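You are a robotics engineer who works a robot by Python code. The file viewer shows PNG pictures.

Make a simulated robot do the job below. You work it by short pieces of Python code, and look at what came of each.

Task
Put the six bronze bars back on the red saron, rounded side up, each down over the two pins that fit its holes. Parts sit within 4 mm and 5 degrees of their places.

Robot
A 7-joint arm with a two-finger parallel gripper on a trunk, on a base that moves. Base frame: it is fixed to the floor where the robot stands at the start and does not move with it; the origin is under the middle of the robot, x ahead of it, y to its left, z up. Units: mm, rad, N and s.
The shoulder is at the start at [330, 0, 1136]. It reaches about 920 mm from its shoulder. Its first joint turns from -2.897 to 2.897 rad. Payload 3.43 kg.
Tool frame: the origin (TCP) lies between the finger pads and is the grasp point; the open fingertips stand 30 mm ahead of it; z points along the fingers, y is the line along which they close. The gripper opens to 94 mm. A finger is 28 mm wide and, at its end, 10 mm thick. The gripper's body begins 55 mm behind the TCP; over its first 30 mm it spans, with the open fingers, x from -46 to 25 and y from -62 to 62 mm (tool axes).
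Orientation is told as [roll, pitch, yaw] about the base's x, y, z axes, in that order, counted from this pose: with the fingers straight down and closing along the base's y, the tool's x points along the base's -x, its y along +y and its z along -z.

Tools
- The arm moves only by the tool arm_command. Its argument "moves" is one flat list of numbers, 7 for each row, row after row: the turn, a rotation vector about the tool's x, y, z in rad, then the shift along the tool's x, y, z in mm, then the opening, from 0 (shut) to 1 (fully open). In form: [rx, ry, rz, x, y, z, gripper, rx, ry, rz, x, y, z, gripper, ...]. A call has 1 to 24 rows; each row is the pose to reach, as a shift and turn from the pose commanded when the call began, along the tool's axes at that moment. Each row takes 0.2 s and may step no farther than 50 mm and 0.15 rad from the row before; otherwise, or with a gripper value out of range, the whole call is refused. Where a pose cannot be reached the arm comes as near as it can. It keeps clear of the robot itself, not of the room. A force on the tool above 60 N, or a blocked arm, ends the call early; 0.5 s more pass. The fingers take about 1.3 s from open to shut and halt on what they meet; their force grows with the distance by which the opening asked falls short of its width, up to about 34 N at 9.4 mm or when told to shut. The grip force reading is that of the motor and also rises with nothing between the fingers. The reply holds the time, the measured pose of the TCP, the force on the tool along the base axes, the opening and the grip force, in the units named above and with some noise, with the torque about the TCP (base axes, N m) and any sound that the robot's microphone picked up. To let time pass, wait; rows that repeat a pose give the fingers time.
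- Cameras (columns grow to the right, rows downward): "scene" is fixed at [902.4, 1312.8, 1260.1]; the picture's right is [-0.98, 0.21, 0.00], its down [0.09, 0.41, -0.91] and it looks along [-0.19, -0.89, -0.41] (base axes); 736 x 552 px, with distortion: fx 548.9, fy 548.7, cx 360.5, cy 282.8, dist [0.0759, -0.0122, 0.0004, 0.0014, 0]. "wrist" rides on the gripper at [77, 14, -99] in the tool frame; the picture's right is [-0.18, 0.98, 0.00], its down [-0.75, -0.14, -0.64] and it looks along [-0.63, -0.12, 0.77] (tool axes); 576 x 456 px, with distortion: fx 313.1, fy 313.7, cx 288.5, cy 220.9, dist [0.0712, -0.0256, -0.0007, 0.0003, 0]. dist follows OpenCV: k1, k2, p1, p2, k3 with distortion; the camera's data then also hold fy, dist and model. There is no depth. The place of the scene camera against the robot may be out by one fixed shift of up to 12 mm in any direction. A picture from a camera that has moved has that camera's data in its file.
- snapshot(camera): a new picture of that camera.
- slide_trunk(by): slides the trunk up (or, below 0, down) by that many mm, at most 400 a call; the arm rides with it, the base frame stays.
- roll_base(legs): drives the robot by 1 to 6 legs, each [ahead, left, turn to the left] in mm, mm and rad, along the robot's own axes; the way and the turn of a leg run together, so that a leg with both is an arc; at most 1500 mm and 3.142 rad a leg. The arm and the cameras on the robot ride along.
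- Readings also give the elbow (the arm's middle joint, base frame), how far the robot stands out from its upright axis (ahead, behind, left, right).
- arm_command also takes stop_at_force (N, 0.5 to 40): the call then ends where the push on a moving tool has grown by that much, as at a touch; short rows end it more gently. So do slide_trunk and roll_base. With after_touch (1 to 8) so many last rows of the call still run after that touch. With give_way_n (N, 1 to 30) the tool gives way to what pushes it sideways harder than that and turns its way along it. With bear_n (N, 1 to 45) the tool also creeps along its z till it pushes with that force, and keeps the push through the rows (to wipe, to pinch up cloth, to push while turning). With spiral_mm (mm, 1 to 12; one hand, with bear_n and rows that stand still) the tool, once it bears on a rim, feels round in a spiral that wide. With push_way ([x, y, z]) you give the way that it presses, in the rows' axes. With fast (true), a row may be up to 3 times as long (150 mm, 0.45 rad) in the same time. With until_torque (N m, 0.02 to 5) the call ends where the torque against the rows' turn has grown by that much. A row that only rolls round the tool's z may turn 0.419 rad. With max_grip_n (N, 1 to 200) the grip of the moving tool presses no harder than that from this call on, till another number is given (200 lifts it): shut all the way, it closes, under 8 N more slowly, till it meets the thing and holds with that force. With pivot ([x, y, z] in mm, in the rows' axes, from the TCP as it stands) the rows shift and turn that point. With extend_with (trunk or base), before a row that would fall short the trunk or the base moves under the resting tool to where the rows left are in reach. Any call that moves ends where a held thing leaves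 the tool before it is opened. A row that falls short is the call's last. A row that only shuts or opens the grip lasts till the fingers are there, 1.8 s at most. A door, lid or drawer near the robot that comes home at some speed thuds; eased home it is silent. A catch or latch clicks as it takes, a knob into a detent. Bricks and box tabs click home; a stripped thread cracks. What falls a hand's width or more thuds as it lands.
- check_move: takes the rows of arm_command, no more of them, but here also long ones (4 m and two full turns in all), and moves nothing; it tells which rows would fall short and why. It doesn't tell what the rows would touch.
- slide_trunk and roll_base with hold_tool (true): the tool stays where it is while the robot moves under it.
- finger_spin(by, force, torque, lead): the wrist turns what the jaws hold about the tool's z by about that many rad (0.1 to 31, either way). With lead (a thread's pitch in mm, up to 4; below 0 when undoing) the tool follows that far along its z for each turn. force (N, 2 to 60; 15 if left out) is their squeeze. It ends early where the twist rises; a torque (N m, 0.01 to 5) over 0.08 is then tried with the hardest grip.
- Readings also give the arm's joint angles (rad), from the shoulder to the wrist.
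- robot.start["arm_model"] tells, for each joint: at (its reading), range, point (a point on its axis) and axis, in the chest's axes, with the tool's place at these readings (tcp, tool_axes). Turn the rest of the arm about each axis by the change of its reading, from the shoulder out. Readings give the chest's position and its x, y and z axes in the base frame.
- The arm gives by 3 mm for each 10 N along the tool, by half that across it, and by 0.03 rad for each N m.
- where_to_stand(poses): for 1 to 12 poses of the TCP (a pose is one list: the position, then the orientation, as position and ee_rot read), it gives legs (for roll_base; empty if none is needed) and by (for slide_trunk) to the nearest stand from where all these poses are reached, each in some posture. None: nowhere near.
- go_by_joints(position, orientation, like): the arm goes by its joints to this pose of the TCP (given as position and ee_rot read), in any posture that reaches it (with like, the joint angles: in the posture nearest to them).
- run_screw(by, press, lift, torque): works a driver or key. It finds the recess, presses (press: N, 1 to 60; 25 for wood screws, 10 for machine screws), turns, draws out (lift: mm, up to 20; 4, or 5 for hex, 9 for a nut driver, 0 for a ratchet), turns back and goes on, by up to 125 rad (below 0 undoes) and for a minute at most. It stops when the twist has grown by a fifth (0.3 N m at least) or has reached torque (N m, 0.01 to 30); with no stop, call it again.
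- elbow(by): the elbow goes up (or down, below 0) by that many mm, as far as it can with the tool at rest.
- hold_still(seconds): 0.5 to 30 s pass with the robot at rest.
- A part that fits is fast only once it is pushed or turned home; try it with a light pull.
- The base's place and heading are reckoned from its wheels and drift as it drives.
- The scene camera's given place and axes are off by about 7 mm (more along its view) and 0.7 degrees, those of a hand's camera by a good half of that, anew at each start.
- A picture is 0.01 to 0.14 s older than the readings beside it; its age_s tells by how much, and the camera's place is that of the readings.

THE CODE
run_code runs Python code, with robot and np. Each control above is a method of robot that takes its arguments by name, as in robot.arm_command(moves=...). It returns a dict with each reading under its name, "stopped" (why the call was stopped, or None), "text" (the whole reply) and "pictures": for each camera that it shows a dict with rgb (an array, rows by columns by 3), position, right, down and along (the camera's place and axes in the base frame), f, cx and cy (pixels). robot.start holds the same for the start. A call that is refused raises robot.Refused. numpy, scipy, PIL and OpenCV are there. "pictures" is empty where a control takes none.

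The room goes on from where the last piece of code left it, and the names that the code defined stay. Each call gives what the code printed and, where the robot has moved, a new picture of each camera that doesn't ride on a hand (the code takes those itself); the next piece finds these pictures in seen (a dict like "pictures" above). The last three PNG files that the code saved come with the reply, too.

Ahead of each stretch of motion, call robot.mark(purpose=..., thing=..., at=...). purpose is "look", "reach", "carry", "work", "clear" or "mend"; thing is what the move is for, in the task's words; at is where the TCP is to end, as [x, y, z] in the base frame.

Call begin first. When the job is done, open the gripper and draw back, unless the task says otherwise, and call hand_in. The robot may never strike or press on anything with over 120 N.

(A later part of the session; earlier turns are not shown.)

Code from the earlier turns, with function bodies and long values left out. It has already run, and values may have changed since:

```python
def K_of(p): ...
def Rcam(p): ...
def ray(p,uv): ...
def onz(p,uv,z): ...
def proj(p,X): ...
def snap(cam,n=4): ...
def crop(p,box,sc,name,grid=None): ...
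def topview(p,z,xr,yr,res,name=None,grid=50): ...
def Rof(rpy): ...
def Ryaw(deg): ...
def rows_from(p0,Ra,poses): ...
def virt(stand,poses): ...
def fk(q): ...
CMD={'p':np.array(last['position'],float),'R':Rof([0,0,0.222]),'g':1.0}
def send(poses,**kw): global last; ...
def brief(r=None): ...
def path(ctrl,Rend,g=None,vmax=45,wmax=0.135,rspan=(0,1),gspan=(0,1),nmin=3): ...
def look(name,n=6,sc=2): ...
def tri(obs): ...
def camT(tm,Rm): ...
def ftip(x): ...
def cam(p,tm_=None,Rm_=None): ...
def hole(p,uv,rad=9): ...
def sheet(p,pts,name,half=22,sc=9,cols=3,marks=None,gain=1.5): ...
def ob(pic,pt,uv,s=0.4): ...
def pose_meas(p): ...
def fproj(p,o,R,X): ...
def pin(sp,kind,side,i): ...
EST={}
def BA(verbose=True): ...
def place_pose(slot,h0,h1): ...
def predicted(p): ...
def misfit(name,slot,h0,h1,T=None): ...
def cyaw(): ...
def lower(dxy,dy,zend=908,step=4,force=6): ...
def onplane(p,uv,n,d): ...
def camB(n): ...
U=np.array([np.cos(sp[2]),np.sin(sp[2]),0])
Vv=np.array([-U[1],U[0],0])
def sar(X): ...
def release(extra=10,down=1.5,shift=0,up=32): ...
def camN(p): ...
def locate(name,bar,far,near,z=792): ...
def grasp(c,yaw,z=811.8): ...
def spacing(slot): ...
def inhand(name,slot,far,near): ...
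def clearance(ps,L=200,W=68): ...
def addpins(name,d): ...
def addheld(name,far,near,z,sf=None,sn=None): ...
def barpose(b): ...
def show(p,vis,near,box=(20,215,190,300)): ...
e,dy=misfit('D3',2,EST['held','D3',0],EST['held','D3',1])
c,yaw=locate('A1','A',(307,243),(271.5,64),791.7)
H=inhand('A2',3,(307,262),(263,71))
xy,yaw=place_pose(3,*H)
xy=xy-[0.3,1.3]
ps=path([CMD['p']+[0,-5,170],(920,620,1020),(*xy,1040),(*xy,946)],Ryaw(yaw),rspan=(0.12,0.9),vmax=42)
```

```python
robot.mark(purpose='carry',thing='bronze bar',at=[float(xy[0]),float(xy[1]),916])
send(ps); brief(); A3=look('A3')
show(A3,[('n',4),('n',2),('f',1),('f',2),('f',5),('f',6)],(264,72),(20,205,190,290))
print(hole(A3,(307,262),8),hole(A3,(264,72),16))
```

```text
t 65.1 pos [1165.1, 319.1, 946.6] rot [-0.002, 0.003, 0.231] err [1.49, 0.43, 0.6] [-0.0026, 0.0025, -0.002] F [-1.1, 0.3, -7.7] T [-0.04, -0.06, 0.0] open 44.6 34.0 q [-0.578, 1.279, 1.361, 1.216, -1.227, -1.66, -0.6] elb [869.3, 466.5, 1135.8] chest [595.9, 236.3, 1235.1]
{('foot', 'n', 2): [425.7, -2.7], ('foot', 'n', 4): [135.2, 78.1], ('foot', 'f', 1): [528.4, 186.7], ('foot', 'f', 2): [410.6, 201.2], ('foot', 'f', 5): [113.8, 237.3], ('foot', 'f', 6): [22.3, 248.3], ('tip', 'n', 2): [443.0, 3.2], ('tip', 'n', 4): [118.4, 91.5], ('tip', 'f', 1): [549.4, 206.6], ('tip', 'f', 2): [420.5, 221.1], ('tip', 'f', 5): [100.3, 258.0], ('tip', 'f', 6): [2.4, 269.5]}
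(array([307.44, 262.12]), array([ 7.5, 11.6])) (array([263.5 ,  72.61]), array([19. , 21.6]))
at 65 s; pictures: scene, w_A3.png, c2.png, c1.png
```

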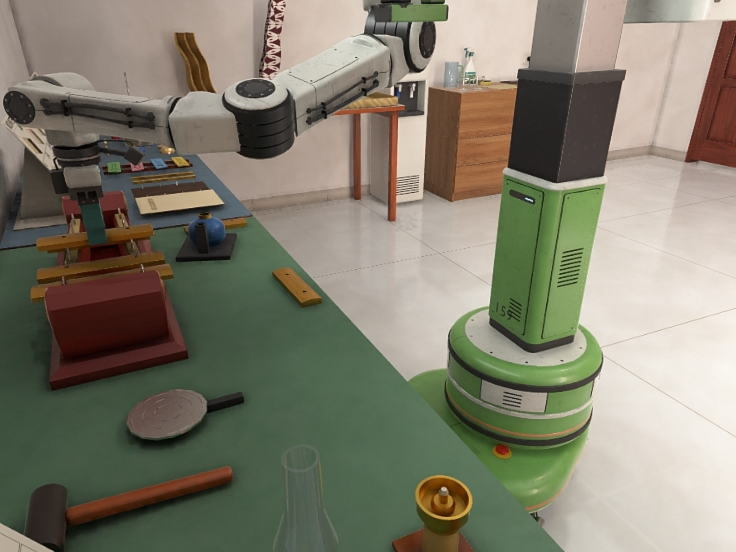

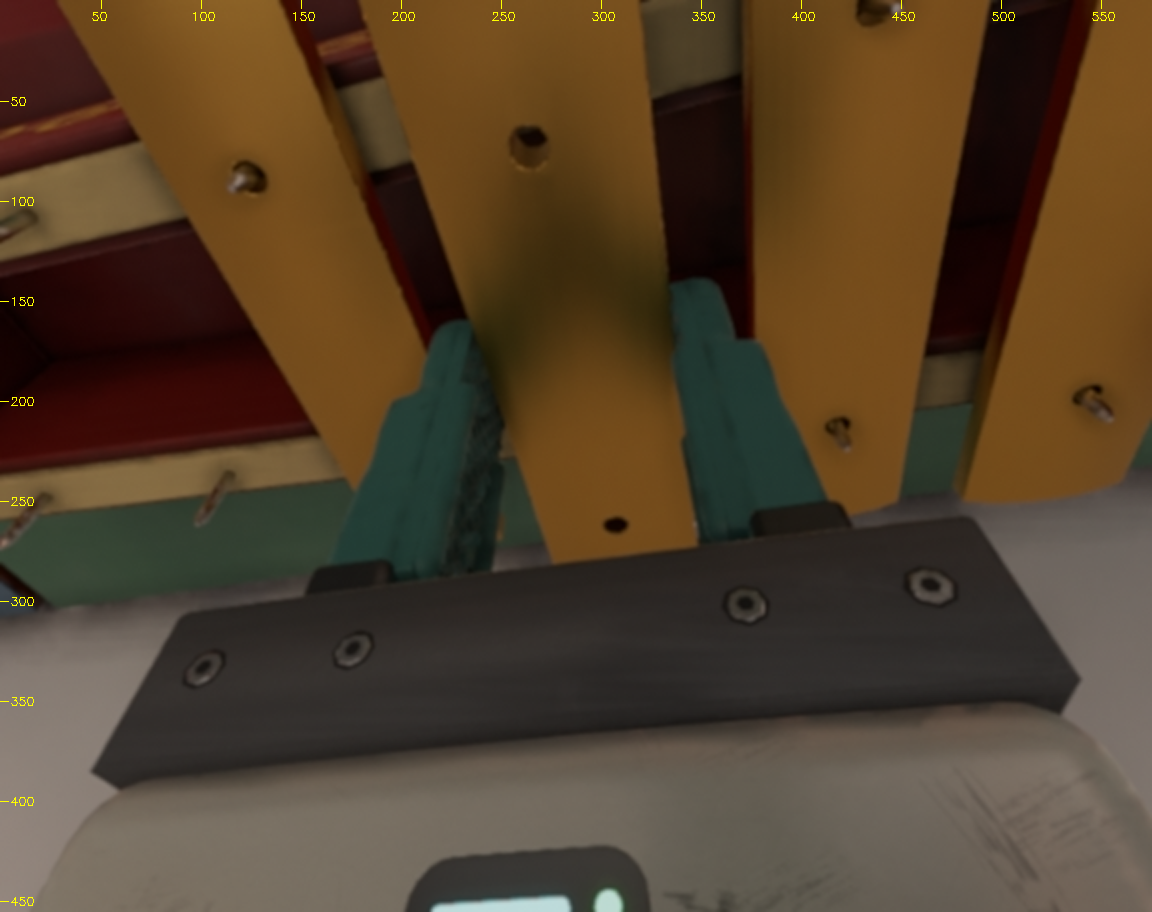

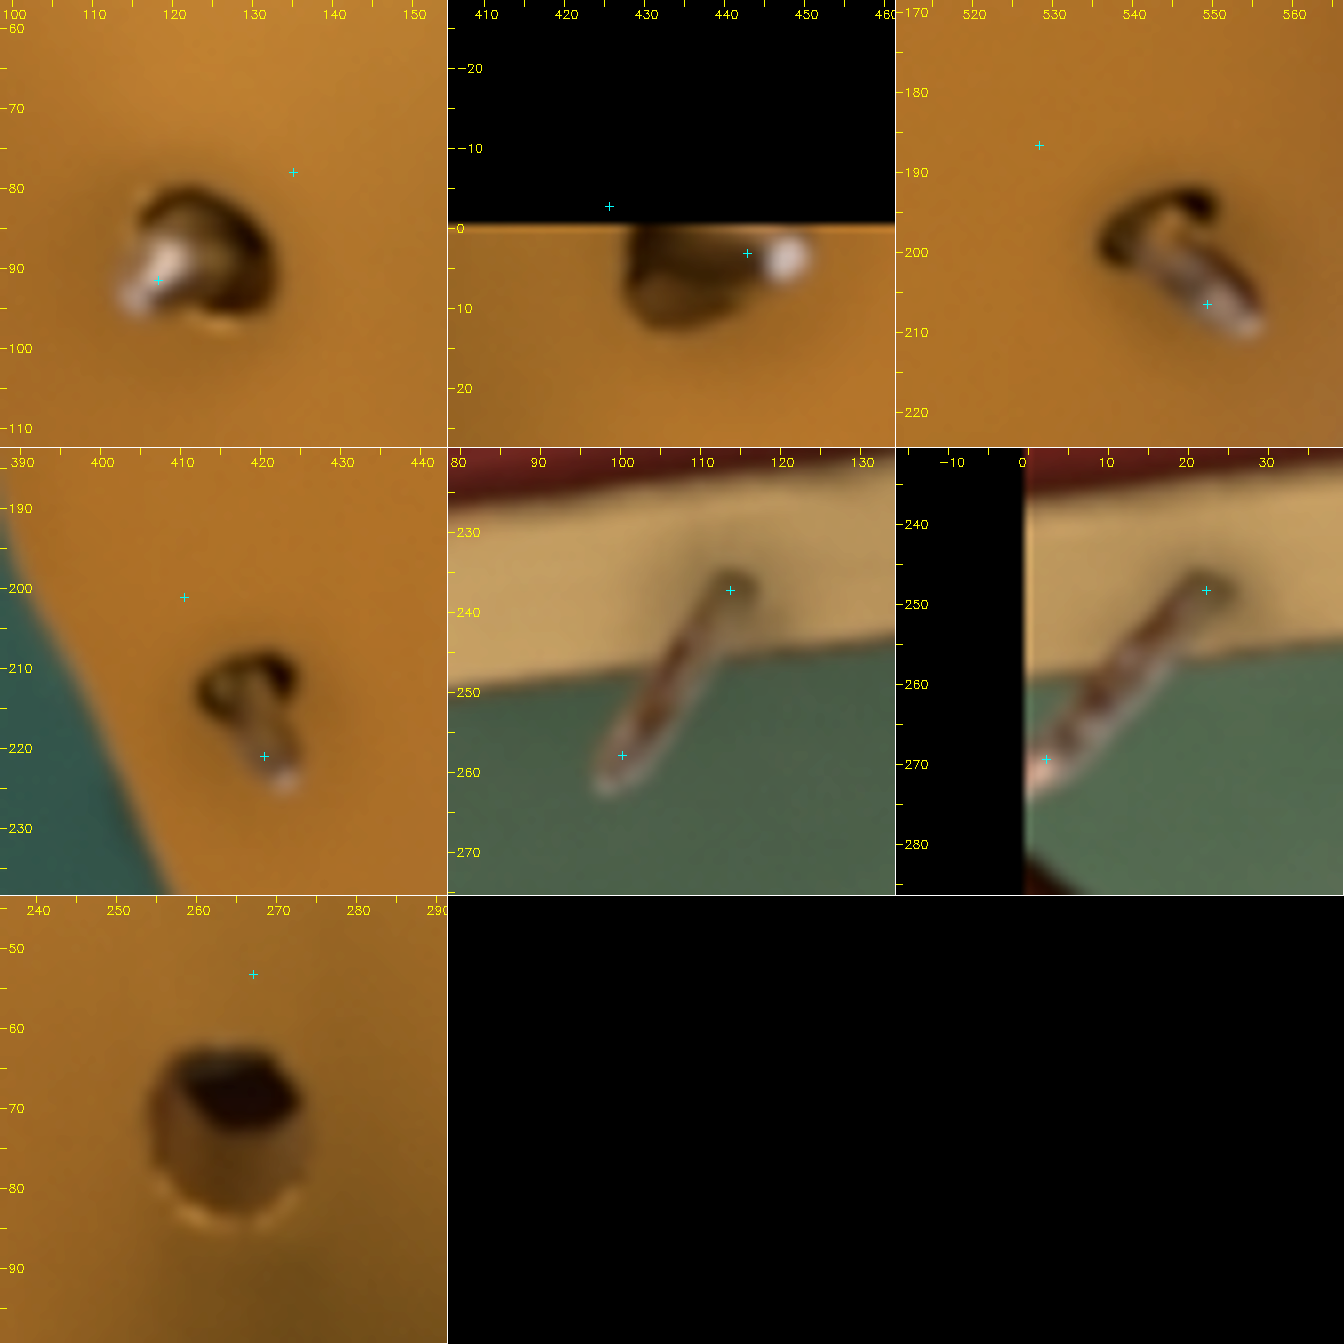

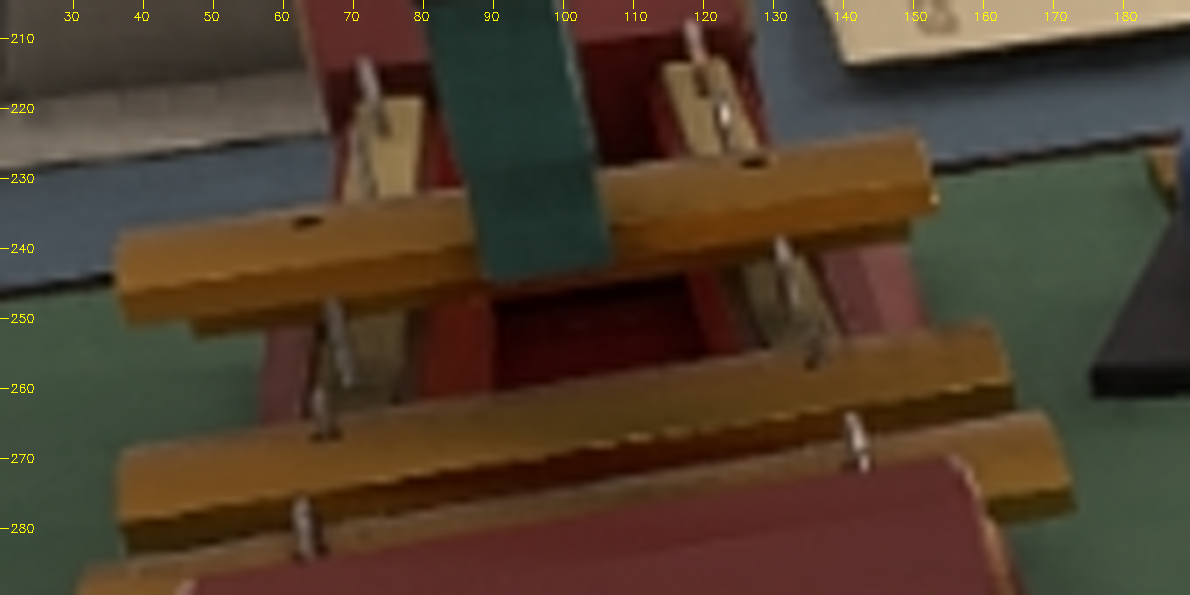

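```python
addpins('A3',{('n',4):(None,(118.4,91.3)),('n',2):(None,(443.8,1.5)),('f',1):(None,(551.3,206.5)),('f',2):(None,(421.7,221.5)),('f',5):((113.5,237.6),(100.0,259.2)),('f',6):((22.2,248.8),(2.5,270.4))})
addheld('A3',(307.4,262.1),(263.8,72.6),19.8,(63.7,236),(127.2,227.7))
BA(False); print(EST['held','A3',0],EST['held','A3',1],EST['pic','A3']); e,dy=misfit('A3',3,EST['held','A3',0],EST['held','A3',1])
assert np.linalg.norm(e[:2])<3
r=lower(e[:2]*0.9-Vv[:2]*0.2-U[:2]*0.2,dy*0.9); A4=look('A4')
```

```text
[-50.78   0.01  19.07] [50.44 -0.26 19.54] [ 0.29 -0.17 -0.44 -0.02  0.65 -1.23]
pin-hole far [-1.06  0.63 -9.66] near [-1.54  0.17 -9.59] dyaw 0.19 tcp [1165.48  319.75  945.74]
STOPPED stopped in row 10: the force on the tool changed by as much as was asked; the commanded pose now lies on the row's line, as far along as the tool got
t 67.7 pos [1162.5, 320.4, 916.0] rot [-0.002, 0.001, 0.237] err [0.21, 1.61, 0.0] [-0.0022, 0.0005, 0.001] F [0.2, -0.2, -7.1] T [-0.03, 0.07, -0.01] open 44.6 34.7 q [-0.588, 1.239, 1.388, 1.211, -1.197, -1.618, -0.599] elb [867.3, 463.7, 1120.4] chest [595.8, 234.8, 1233.5]
at 68 s; pictures: scene, w_A4.png
```

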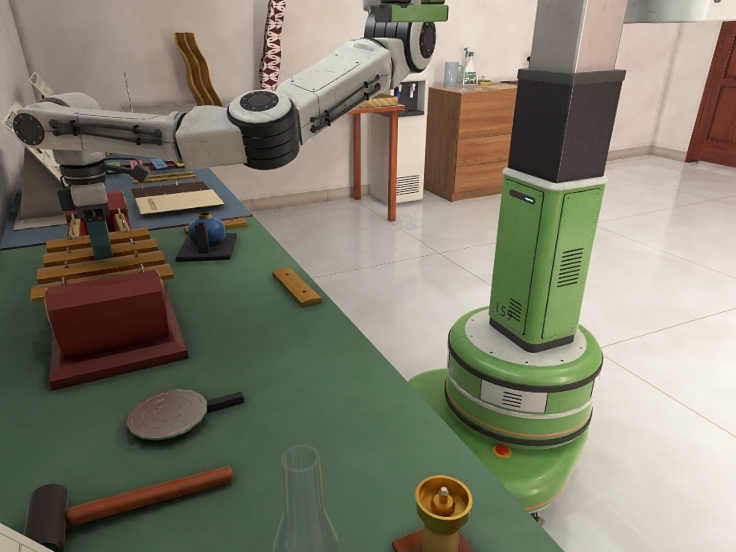

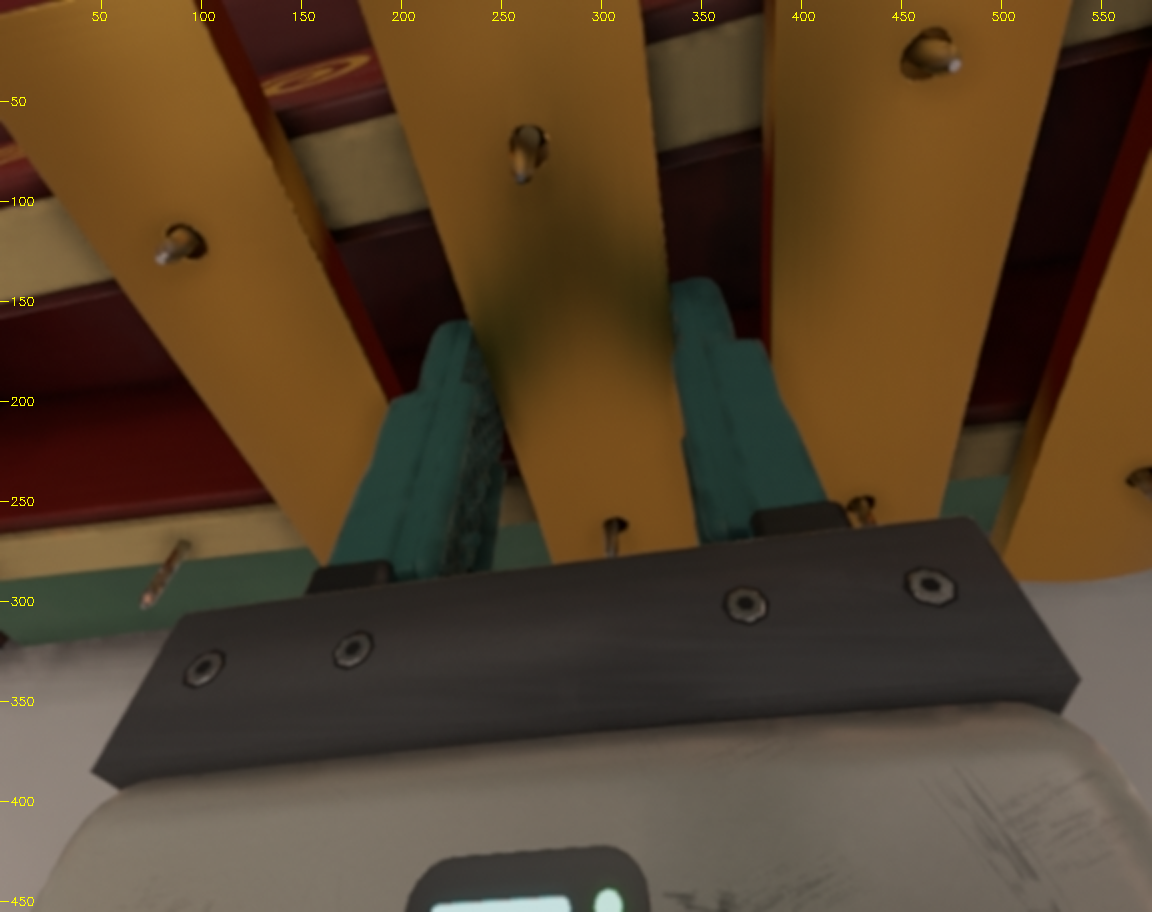

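```python
release(extra=9,down=1.5); look('A5')
yaw=-73.5; c=EST['E0']-45.7*np.array([np.cos(np.radians(yaw)),np.sin(np.radians(yaw)),0])
ps=path([CMD['p']+[-12,0,55],(c[0]+60,c[1],985),(c[0],c[1],910),(c[0],c[1],830)],Ryaw(yaw),g=0.68,rspan=(0.03,0.88),gspan=(0.1,1))
chk=robot.check_move(moves=rows_from(CMD['p'],CMD['R'],ps))['text']
print(len(ps),chk,clearance(ps,28,90))
assert min(clearance(ps,28,90)[:-2])>15 and 'every' in chk
robot.mark(purpose='reach',thing='bronze bar',at=[float(c[0]),float(c[1]),812])
send(ps); brief(); E1=look('E1')
```

```text
t 69.4 pos [1163.3, 321.3, 947.3] rot [-0.002, 0.0, 0.237] err [1.01, 2.51, 0.8] [-0.0019, -0.0005, 0.001] F [-0.1, -0.2, -0.1] T [0.0, -0.02, -0.01] open 53.6 0.1 q [-0.586, 1.272, 1.353, 1.232, -1.216, -1.669, -0.611] elb [868.6, 469.6, 1135.4] chest [595.7, 234.8, 1233.7]
15 every row is in reach [20, 31, 37, 37, 36, 145, 141, 135, 127, 117, 104, 82, 47, 18, 4]
t 72.9 pos [821.5, 318.3, 829.3] rot [0.002, -0.001, -1.282] err [-0.76, 0.22, -0.7] [-0.0004, -0.0022, 0.0008] F [-0.7, -0.2, 0.9] T [0.02, 0.02, -0.01] open 63.4 0.0 q [-1.374, 1.204, 2.051, 2.279, -0.981, -1.473, 0.476] elb [619.4, 579.6, 1086.9] chest [594.8, 234.5, 1234.5]
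at 73 s; pictures: scene, w_A5.png, w_E1.png
```

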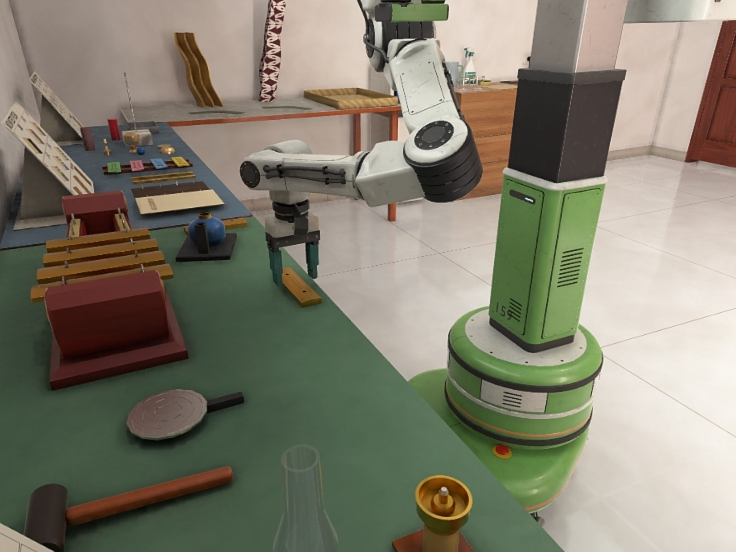

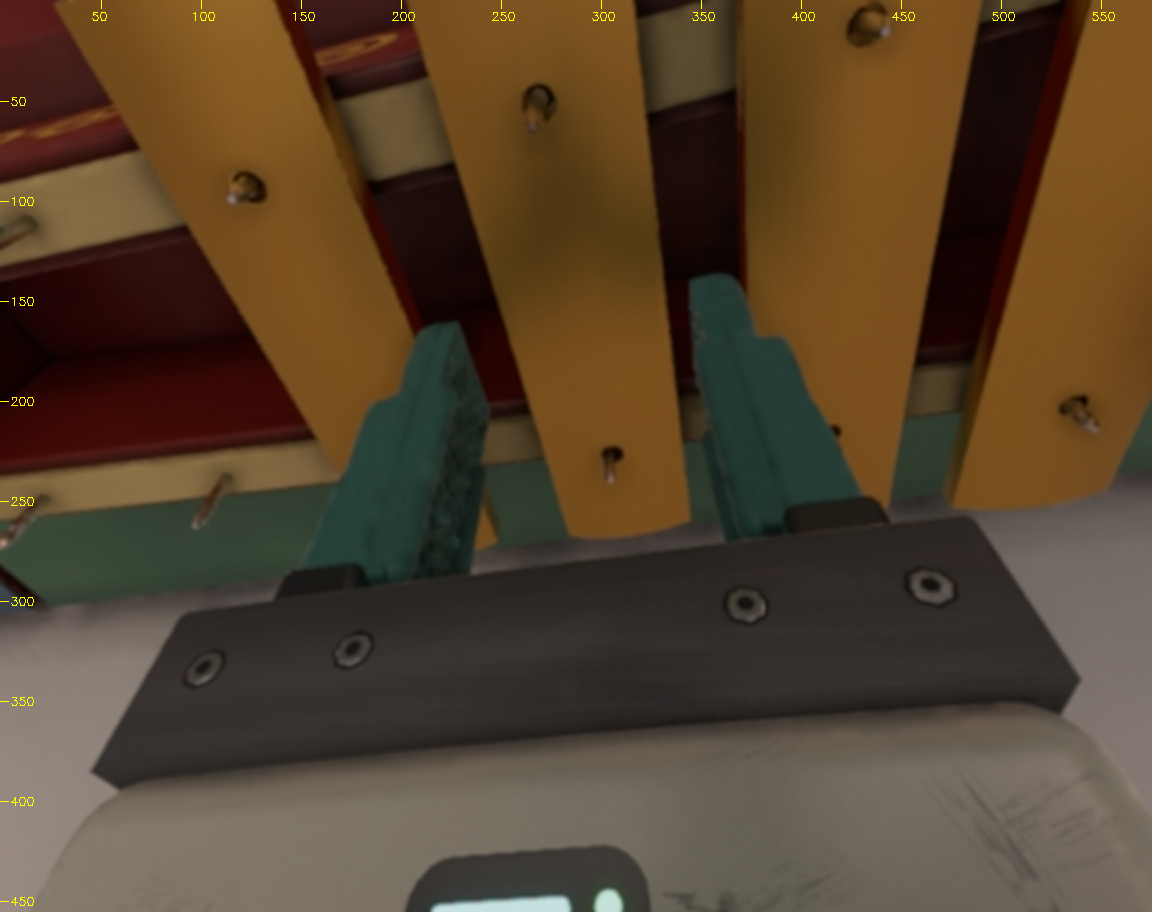

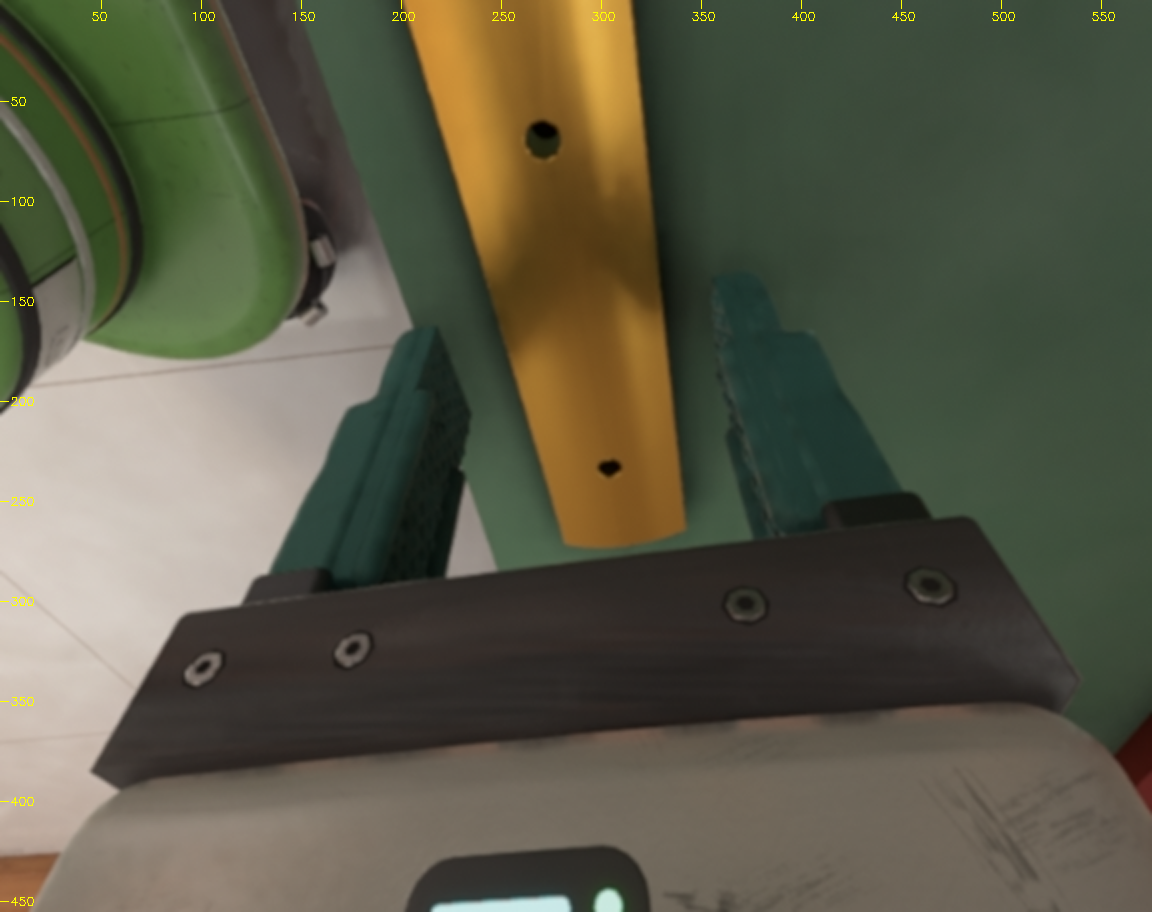

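```python
c,yaw=locate('E1','E',(304.5,233.5),(271,70),792.5)
assert np.linalg.norm(c[:2]-CMD['p'][:2])<6 and abs(yaw-cyaw())<3
grasp(c,yaw,812.0); E2=look('E2')
H=inhand('E2',5,(305,254),(265,80))
xy,yaw=place_pose(5,*H); xy=xy-[0.7,1.2]; print(xy,yaw)
ps=path([CMD['p']+[5,0,150],CMD['p']+[120,-25,205],(*xy,1025),(*xy,946)],Ryaw(yaw),rspan=(0.14,0.88),vmax=40)
print(len(ps),robot.check_move(moves=rows_from(CMD['p'],CMD['R'],ps))['text'],clearance(ps),clearance(ps,240,110))
```

```text
(array([304.32, 233.5 ]), array([ 7.5, 10.7])) (array([271.  ,  69.42]), array([17.1, 18.7])) [821.8  319.59 792.5 ] spacing 91.7 yaw -74.04
t 75.2 pos [821.9, 320.4, 812.8] rot [0.0, 0.001, -1.292] err [0.1, 0.81, 0.8] [0.001, 0.0003, 0.0003] F [-0.2, -1.4, 0.8] T [0.09, 0.04, -0.01] open 41.4 34.3 q [-1.379, 1.194, 2.086, 2.244, -0.955, -1.44, 0.504] elb [616.7, 574.6, 1082.8] chest [594.8, 234.5, 1234.5]
in hand (array([306.02, 257.15]), array([ 7.7, 11.4])) (array([267.99,  90.21]), array([19., 20.])) [-47.13  -0.18  19.5   44.35  -0.18  19.5 ]
[1193.74  186.7 ] 13.4564928918672
18 every row is in reach [-2, 23, 59, 91, 115, 132, 144, 153, 48, 53, 57, 59, 60, 58, 52, 38, 20, 8] [-2, 23, 59, 91, 115, 132, 144, 41, 48, 53, 57, 59, 60, 58, 52, 38, 20, 8]
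at 75 s; pictures: scene, w_E2.png
```

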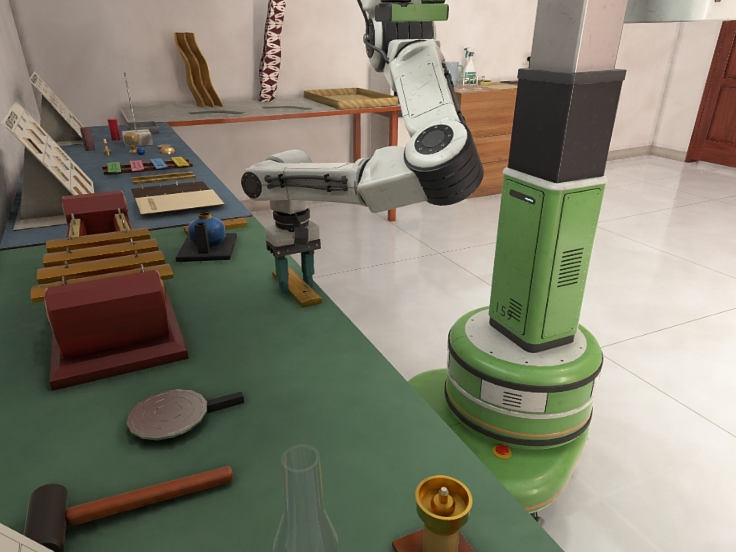

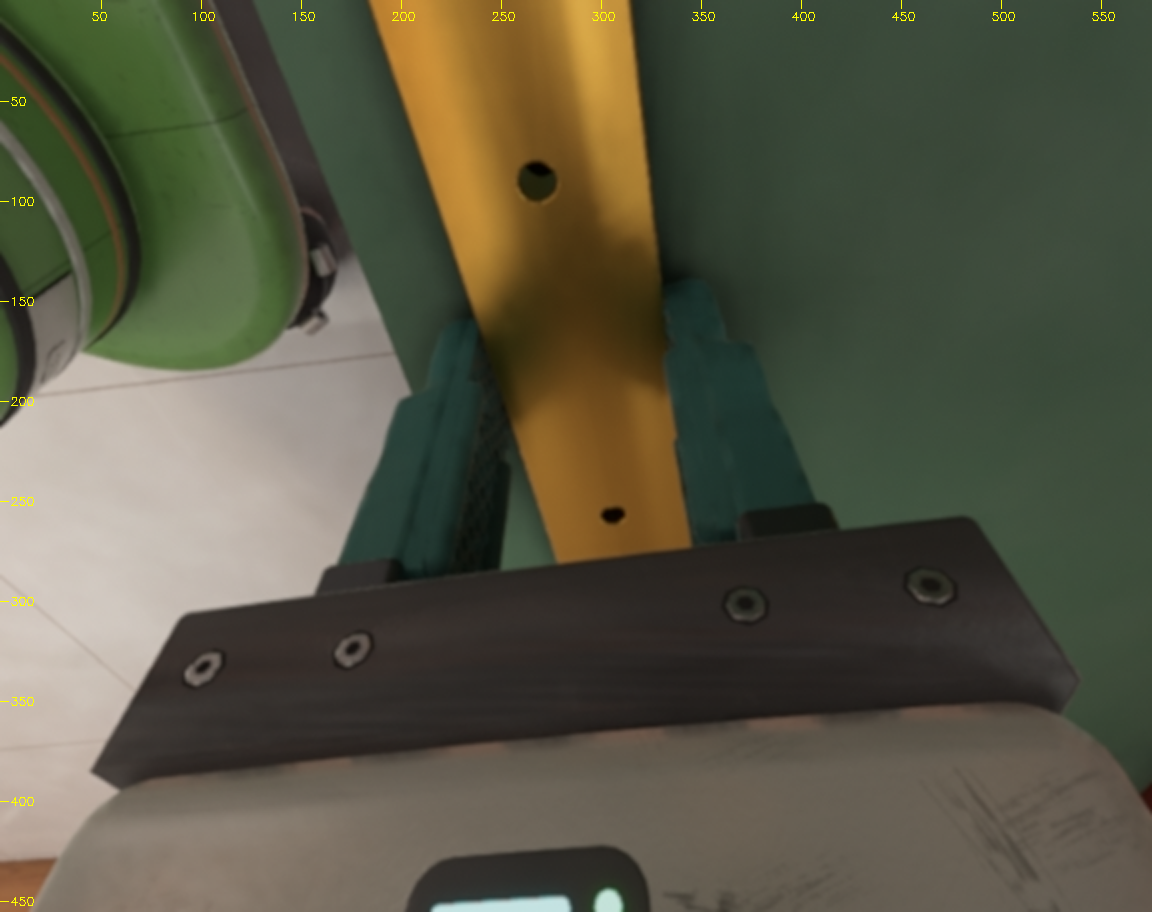

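```python
robot.mark(purpose='carry',thing='bronze bar',at=[float(xy[0]),float(xy[1]),916])
send(ps); brief(); E3=look('E3')
show(E3,[('n',6),('n',4),('f',3),('f',4),('f',6)],(268,90),(20,190,190,275))
print(hole(E3,(306,257),8),hole(E3,(268,90),16))
```

```text
t 79.5 pos [1193.5, 187.4, 948.5] rot [0.003, 0.001, 0.234] err [-0.24, 0.7, 2.5] [0.0027, 0.0017, -0.0009] F [-0.2, -0.2, -7.0] T [0.01, -0.03, 0.02] open 41.4 33.7 q [-0.298, 1.328, 1.4, 1.094, -1.274, -1.609, -0.782] elb [929.3, 382.6, 1152.1] chest [595.2, 234.4, 1234.3]
{('foot', 'n', 4): [420.8, 23.8], ('foot', 'n', 6): [143.7, 96.6], ('foot', 'f', 3): [524.9, 184.2], ('foot', 'f', 4): [408.2, 198.8], ('foot', 'f', 6): [205.9, 223.9], ('tip', 'n', 4): [436.7, 32.4], ('tip', 'n', 6): [128.7, 111.4], ('tip', 'f', 3): [545.7, 203.7], ('tip', 'f', 4): [418.1, 218.4], ('tip', 'f', 6): [199.6, 244.0]}
(array([306.14, 257.18]), array([ 8., 12.])) (array([268.54,  89.9 ]), array([19.2, 20.5]))
at 79 s; pictures: scene, w_E3.png, c2.png, c1.png
```

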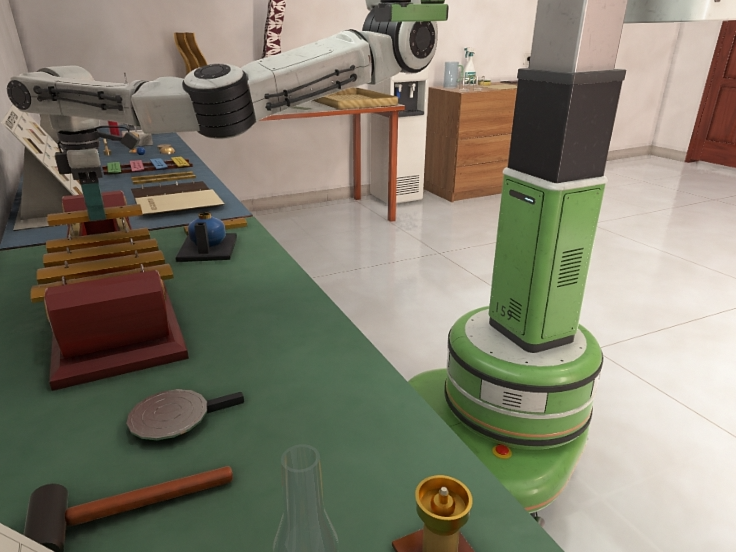

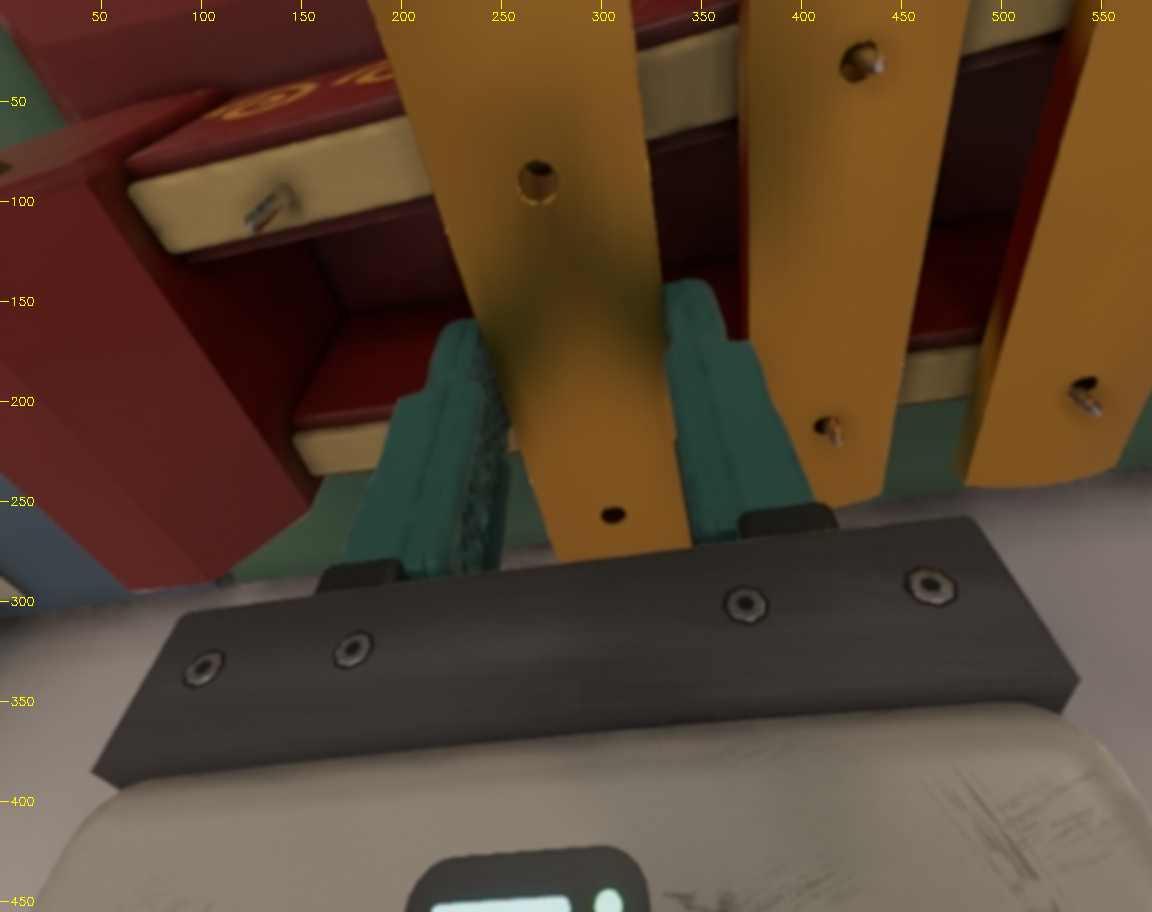

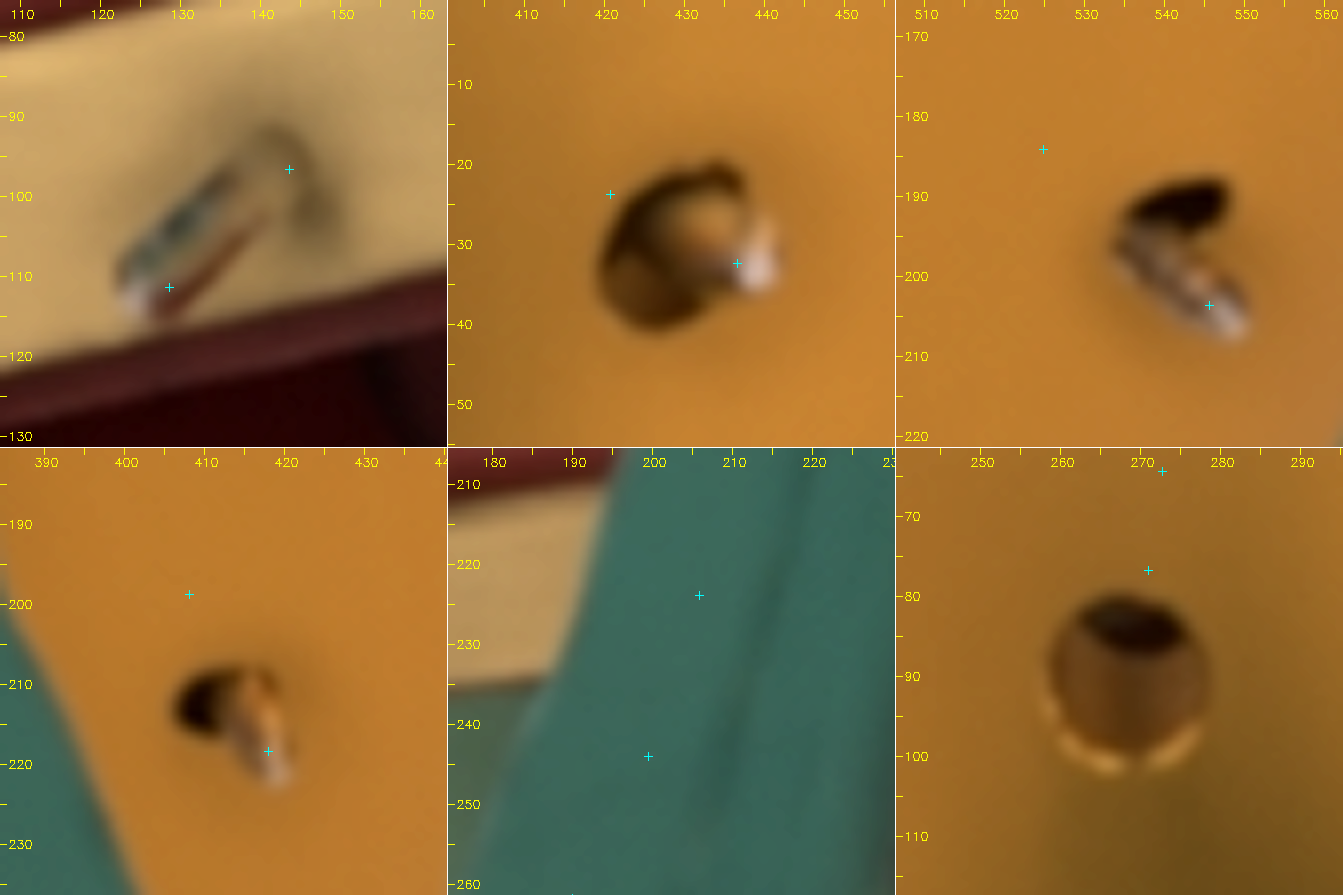

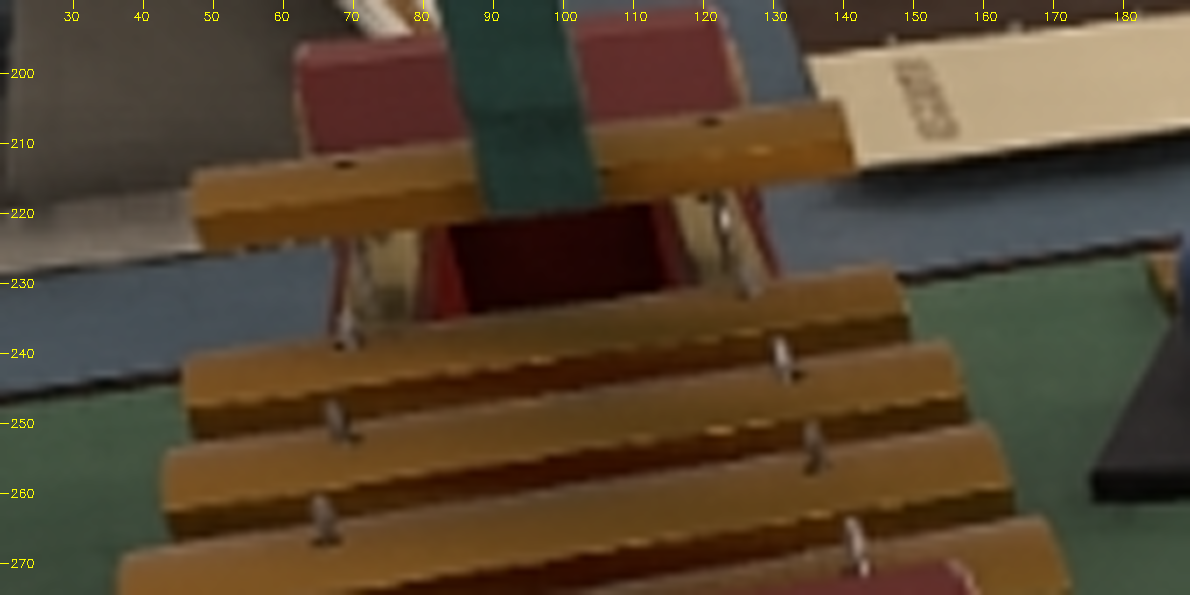

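```python
addpins('E3',{('n',6):((141.2,96.2),(127.0,110.3)),('n',4):(None,(435.5,30.3)),('f',3):(None,(545.8,203.5)),('f',4):(None,(417.7,218.6))})
addheld('E3',(306.1,257.2),(268.2,90.1),19.3,(69,212.9),(121,206.9))
BA(False); print(EST['held','E3',0],EST['held','E3',1],EST['pic','E3']); e,dy=misfit('E3',5,EST['held','E3',0],EST['held','E3',1])
assert np.linalg.norm(e[:2])<3
r=lower(e[:2]*0.85-Vv[:2]*0.3,dy*0.9); E4=look('E4')
```

```text
[-46.78  -0.1   19.17] [44.41  0.01 19.38] [ 0.32  0.43 -0.4  -0.11  0.27 -0.54]
pin-hole far [  1.94  -0.33 -11.09] near [  1.6   -0.61 -11.01] dyaw 0.12 tcp [1192.81  188.03  947.09]
STOPPED stopped in row 10: the force on the tool changed by as much as was asked; the commanded pose now lies on the row's line, as far along as the tool got
t 82.0 pos [1195.6, 186.2, 917.4] rot [0.001, 0.001, 0.234] err [0.29, 0.19, 0.0] [0.0007, 0.0012, -0.0028] F [0.1, 0.1, -6.9] T [-0.09, 0.11, 0.04] open 41.4 34.1 q [-0.286, 1.285, 1.405, 1.056, -1.237, -1.571, -0.759] elb [926.0, 377.6, 1135.2] chest [595.2, 234.5, 1234.3]
at 82 s; pictures: scene, w_E4.png
```

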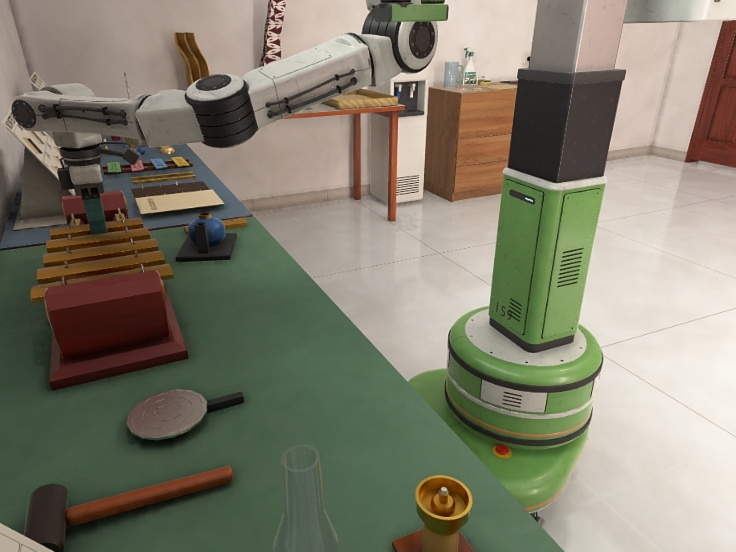

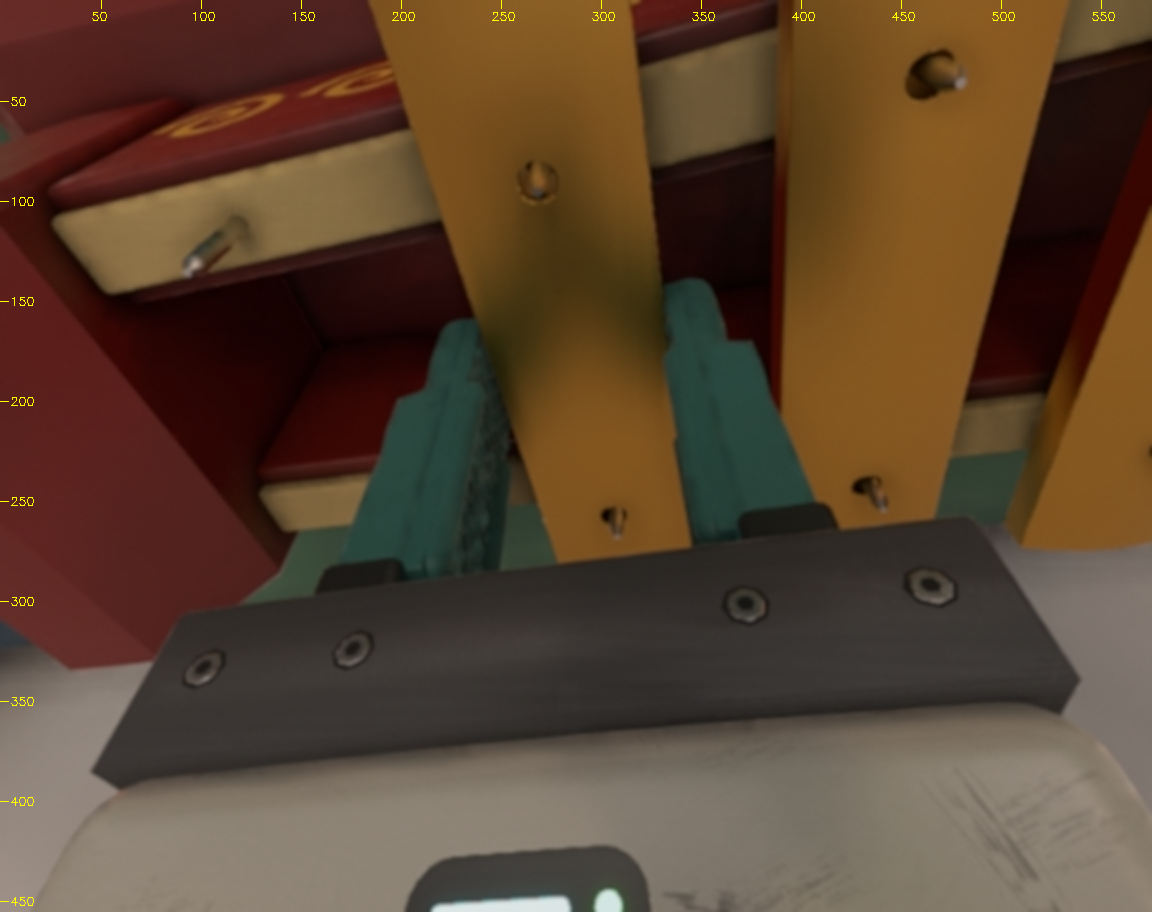

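```python
release(extra=10,down=1.5); look('E5')
SC=camB('S'); P=onz(SC,[(246.5,225.5),(186,233.5)],781); d=P[1]-P[0]; yaw=np.degrees(np.arctan2(d[1],d[0]))
c=EST['F0']+43.2*d/np.linalg.norm(d); print(P,yaw,c)
ps=path([CMD['p']+[-8,-8,65],(c[0]+30,c[1]+45,1025),(c[0],c[1],960),(c[0],c[1],885)],Ryaw(yaw),g=0.66,gspan=(0.1,1))
chk=robot.check_move(moves=rows_from(CMD['p'],CMD['R'],ps))['text']
print(len(ps),chk,clearance(ps,28,90))
assert min(clearance(ps,28,90))>15 and 'every' in chk
robot.mark(purpose='reach',thing='bronze bar',at=[float(c[0]),float(c[1]),812])
send(ps); brief(); F1=look('F1')
```

```text
t 83.5 pos [1194.7, 188.9, 948.1] rot [0.0, -0.002, 0.237] err [-0.61, 2.89, 0.2] [0.0005, -0.0019, 0.0002] F [0.0, 0.3, -0.1] T [0.03, 0.03, -0.02] open 51.3 0.0 q [-0.295, 1.316, 1.374, 1.087, -1.253, -1.621, -0.773] elb [923.3, 380.4, 1147.9] chest [595.0, 234.4, 1234.4]
[[ 912.36  -84.06  781.  ]
 [1062.55  -54.17  781.  ]] 11.253866579324907 [992.18 -97.88 791.47]
12 every row is in reach [22, 38, 50, 53, 59, 79, 73, 61, 131, 99, 73, 58]
t 86.3 pos [993.2, -95.8, 884.3] rot [0.002, -0.002, 0.201] err [1.02, 2.08, -0.7] [0.0024, -0.0016, 0.0046] F [-0.1, -0.5, 0.3] T [0.01, -0.02, 0.01] open 62.4 0.0 q [0.127, 1.166, 1.47, 1.44, -1.154, -1.613, -1.517] elb [937.8, 229.7, 1095.2] chest [594.9, 234.3, 1234.1]
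at 86 s; pictures: scene, w_E5.png, w_F1.png
```

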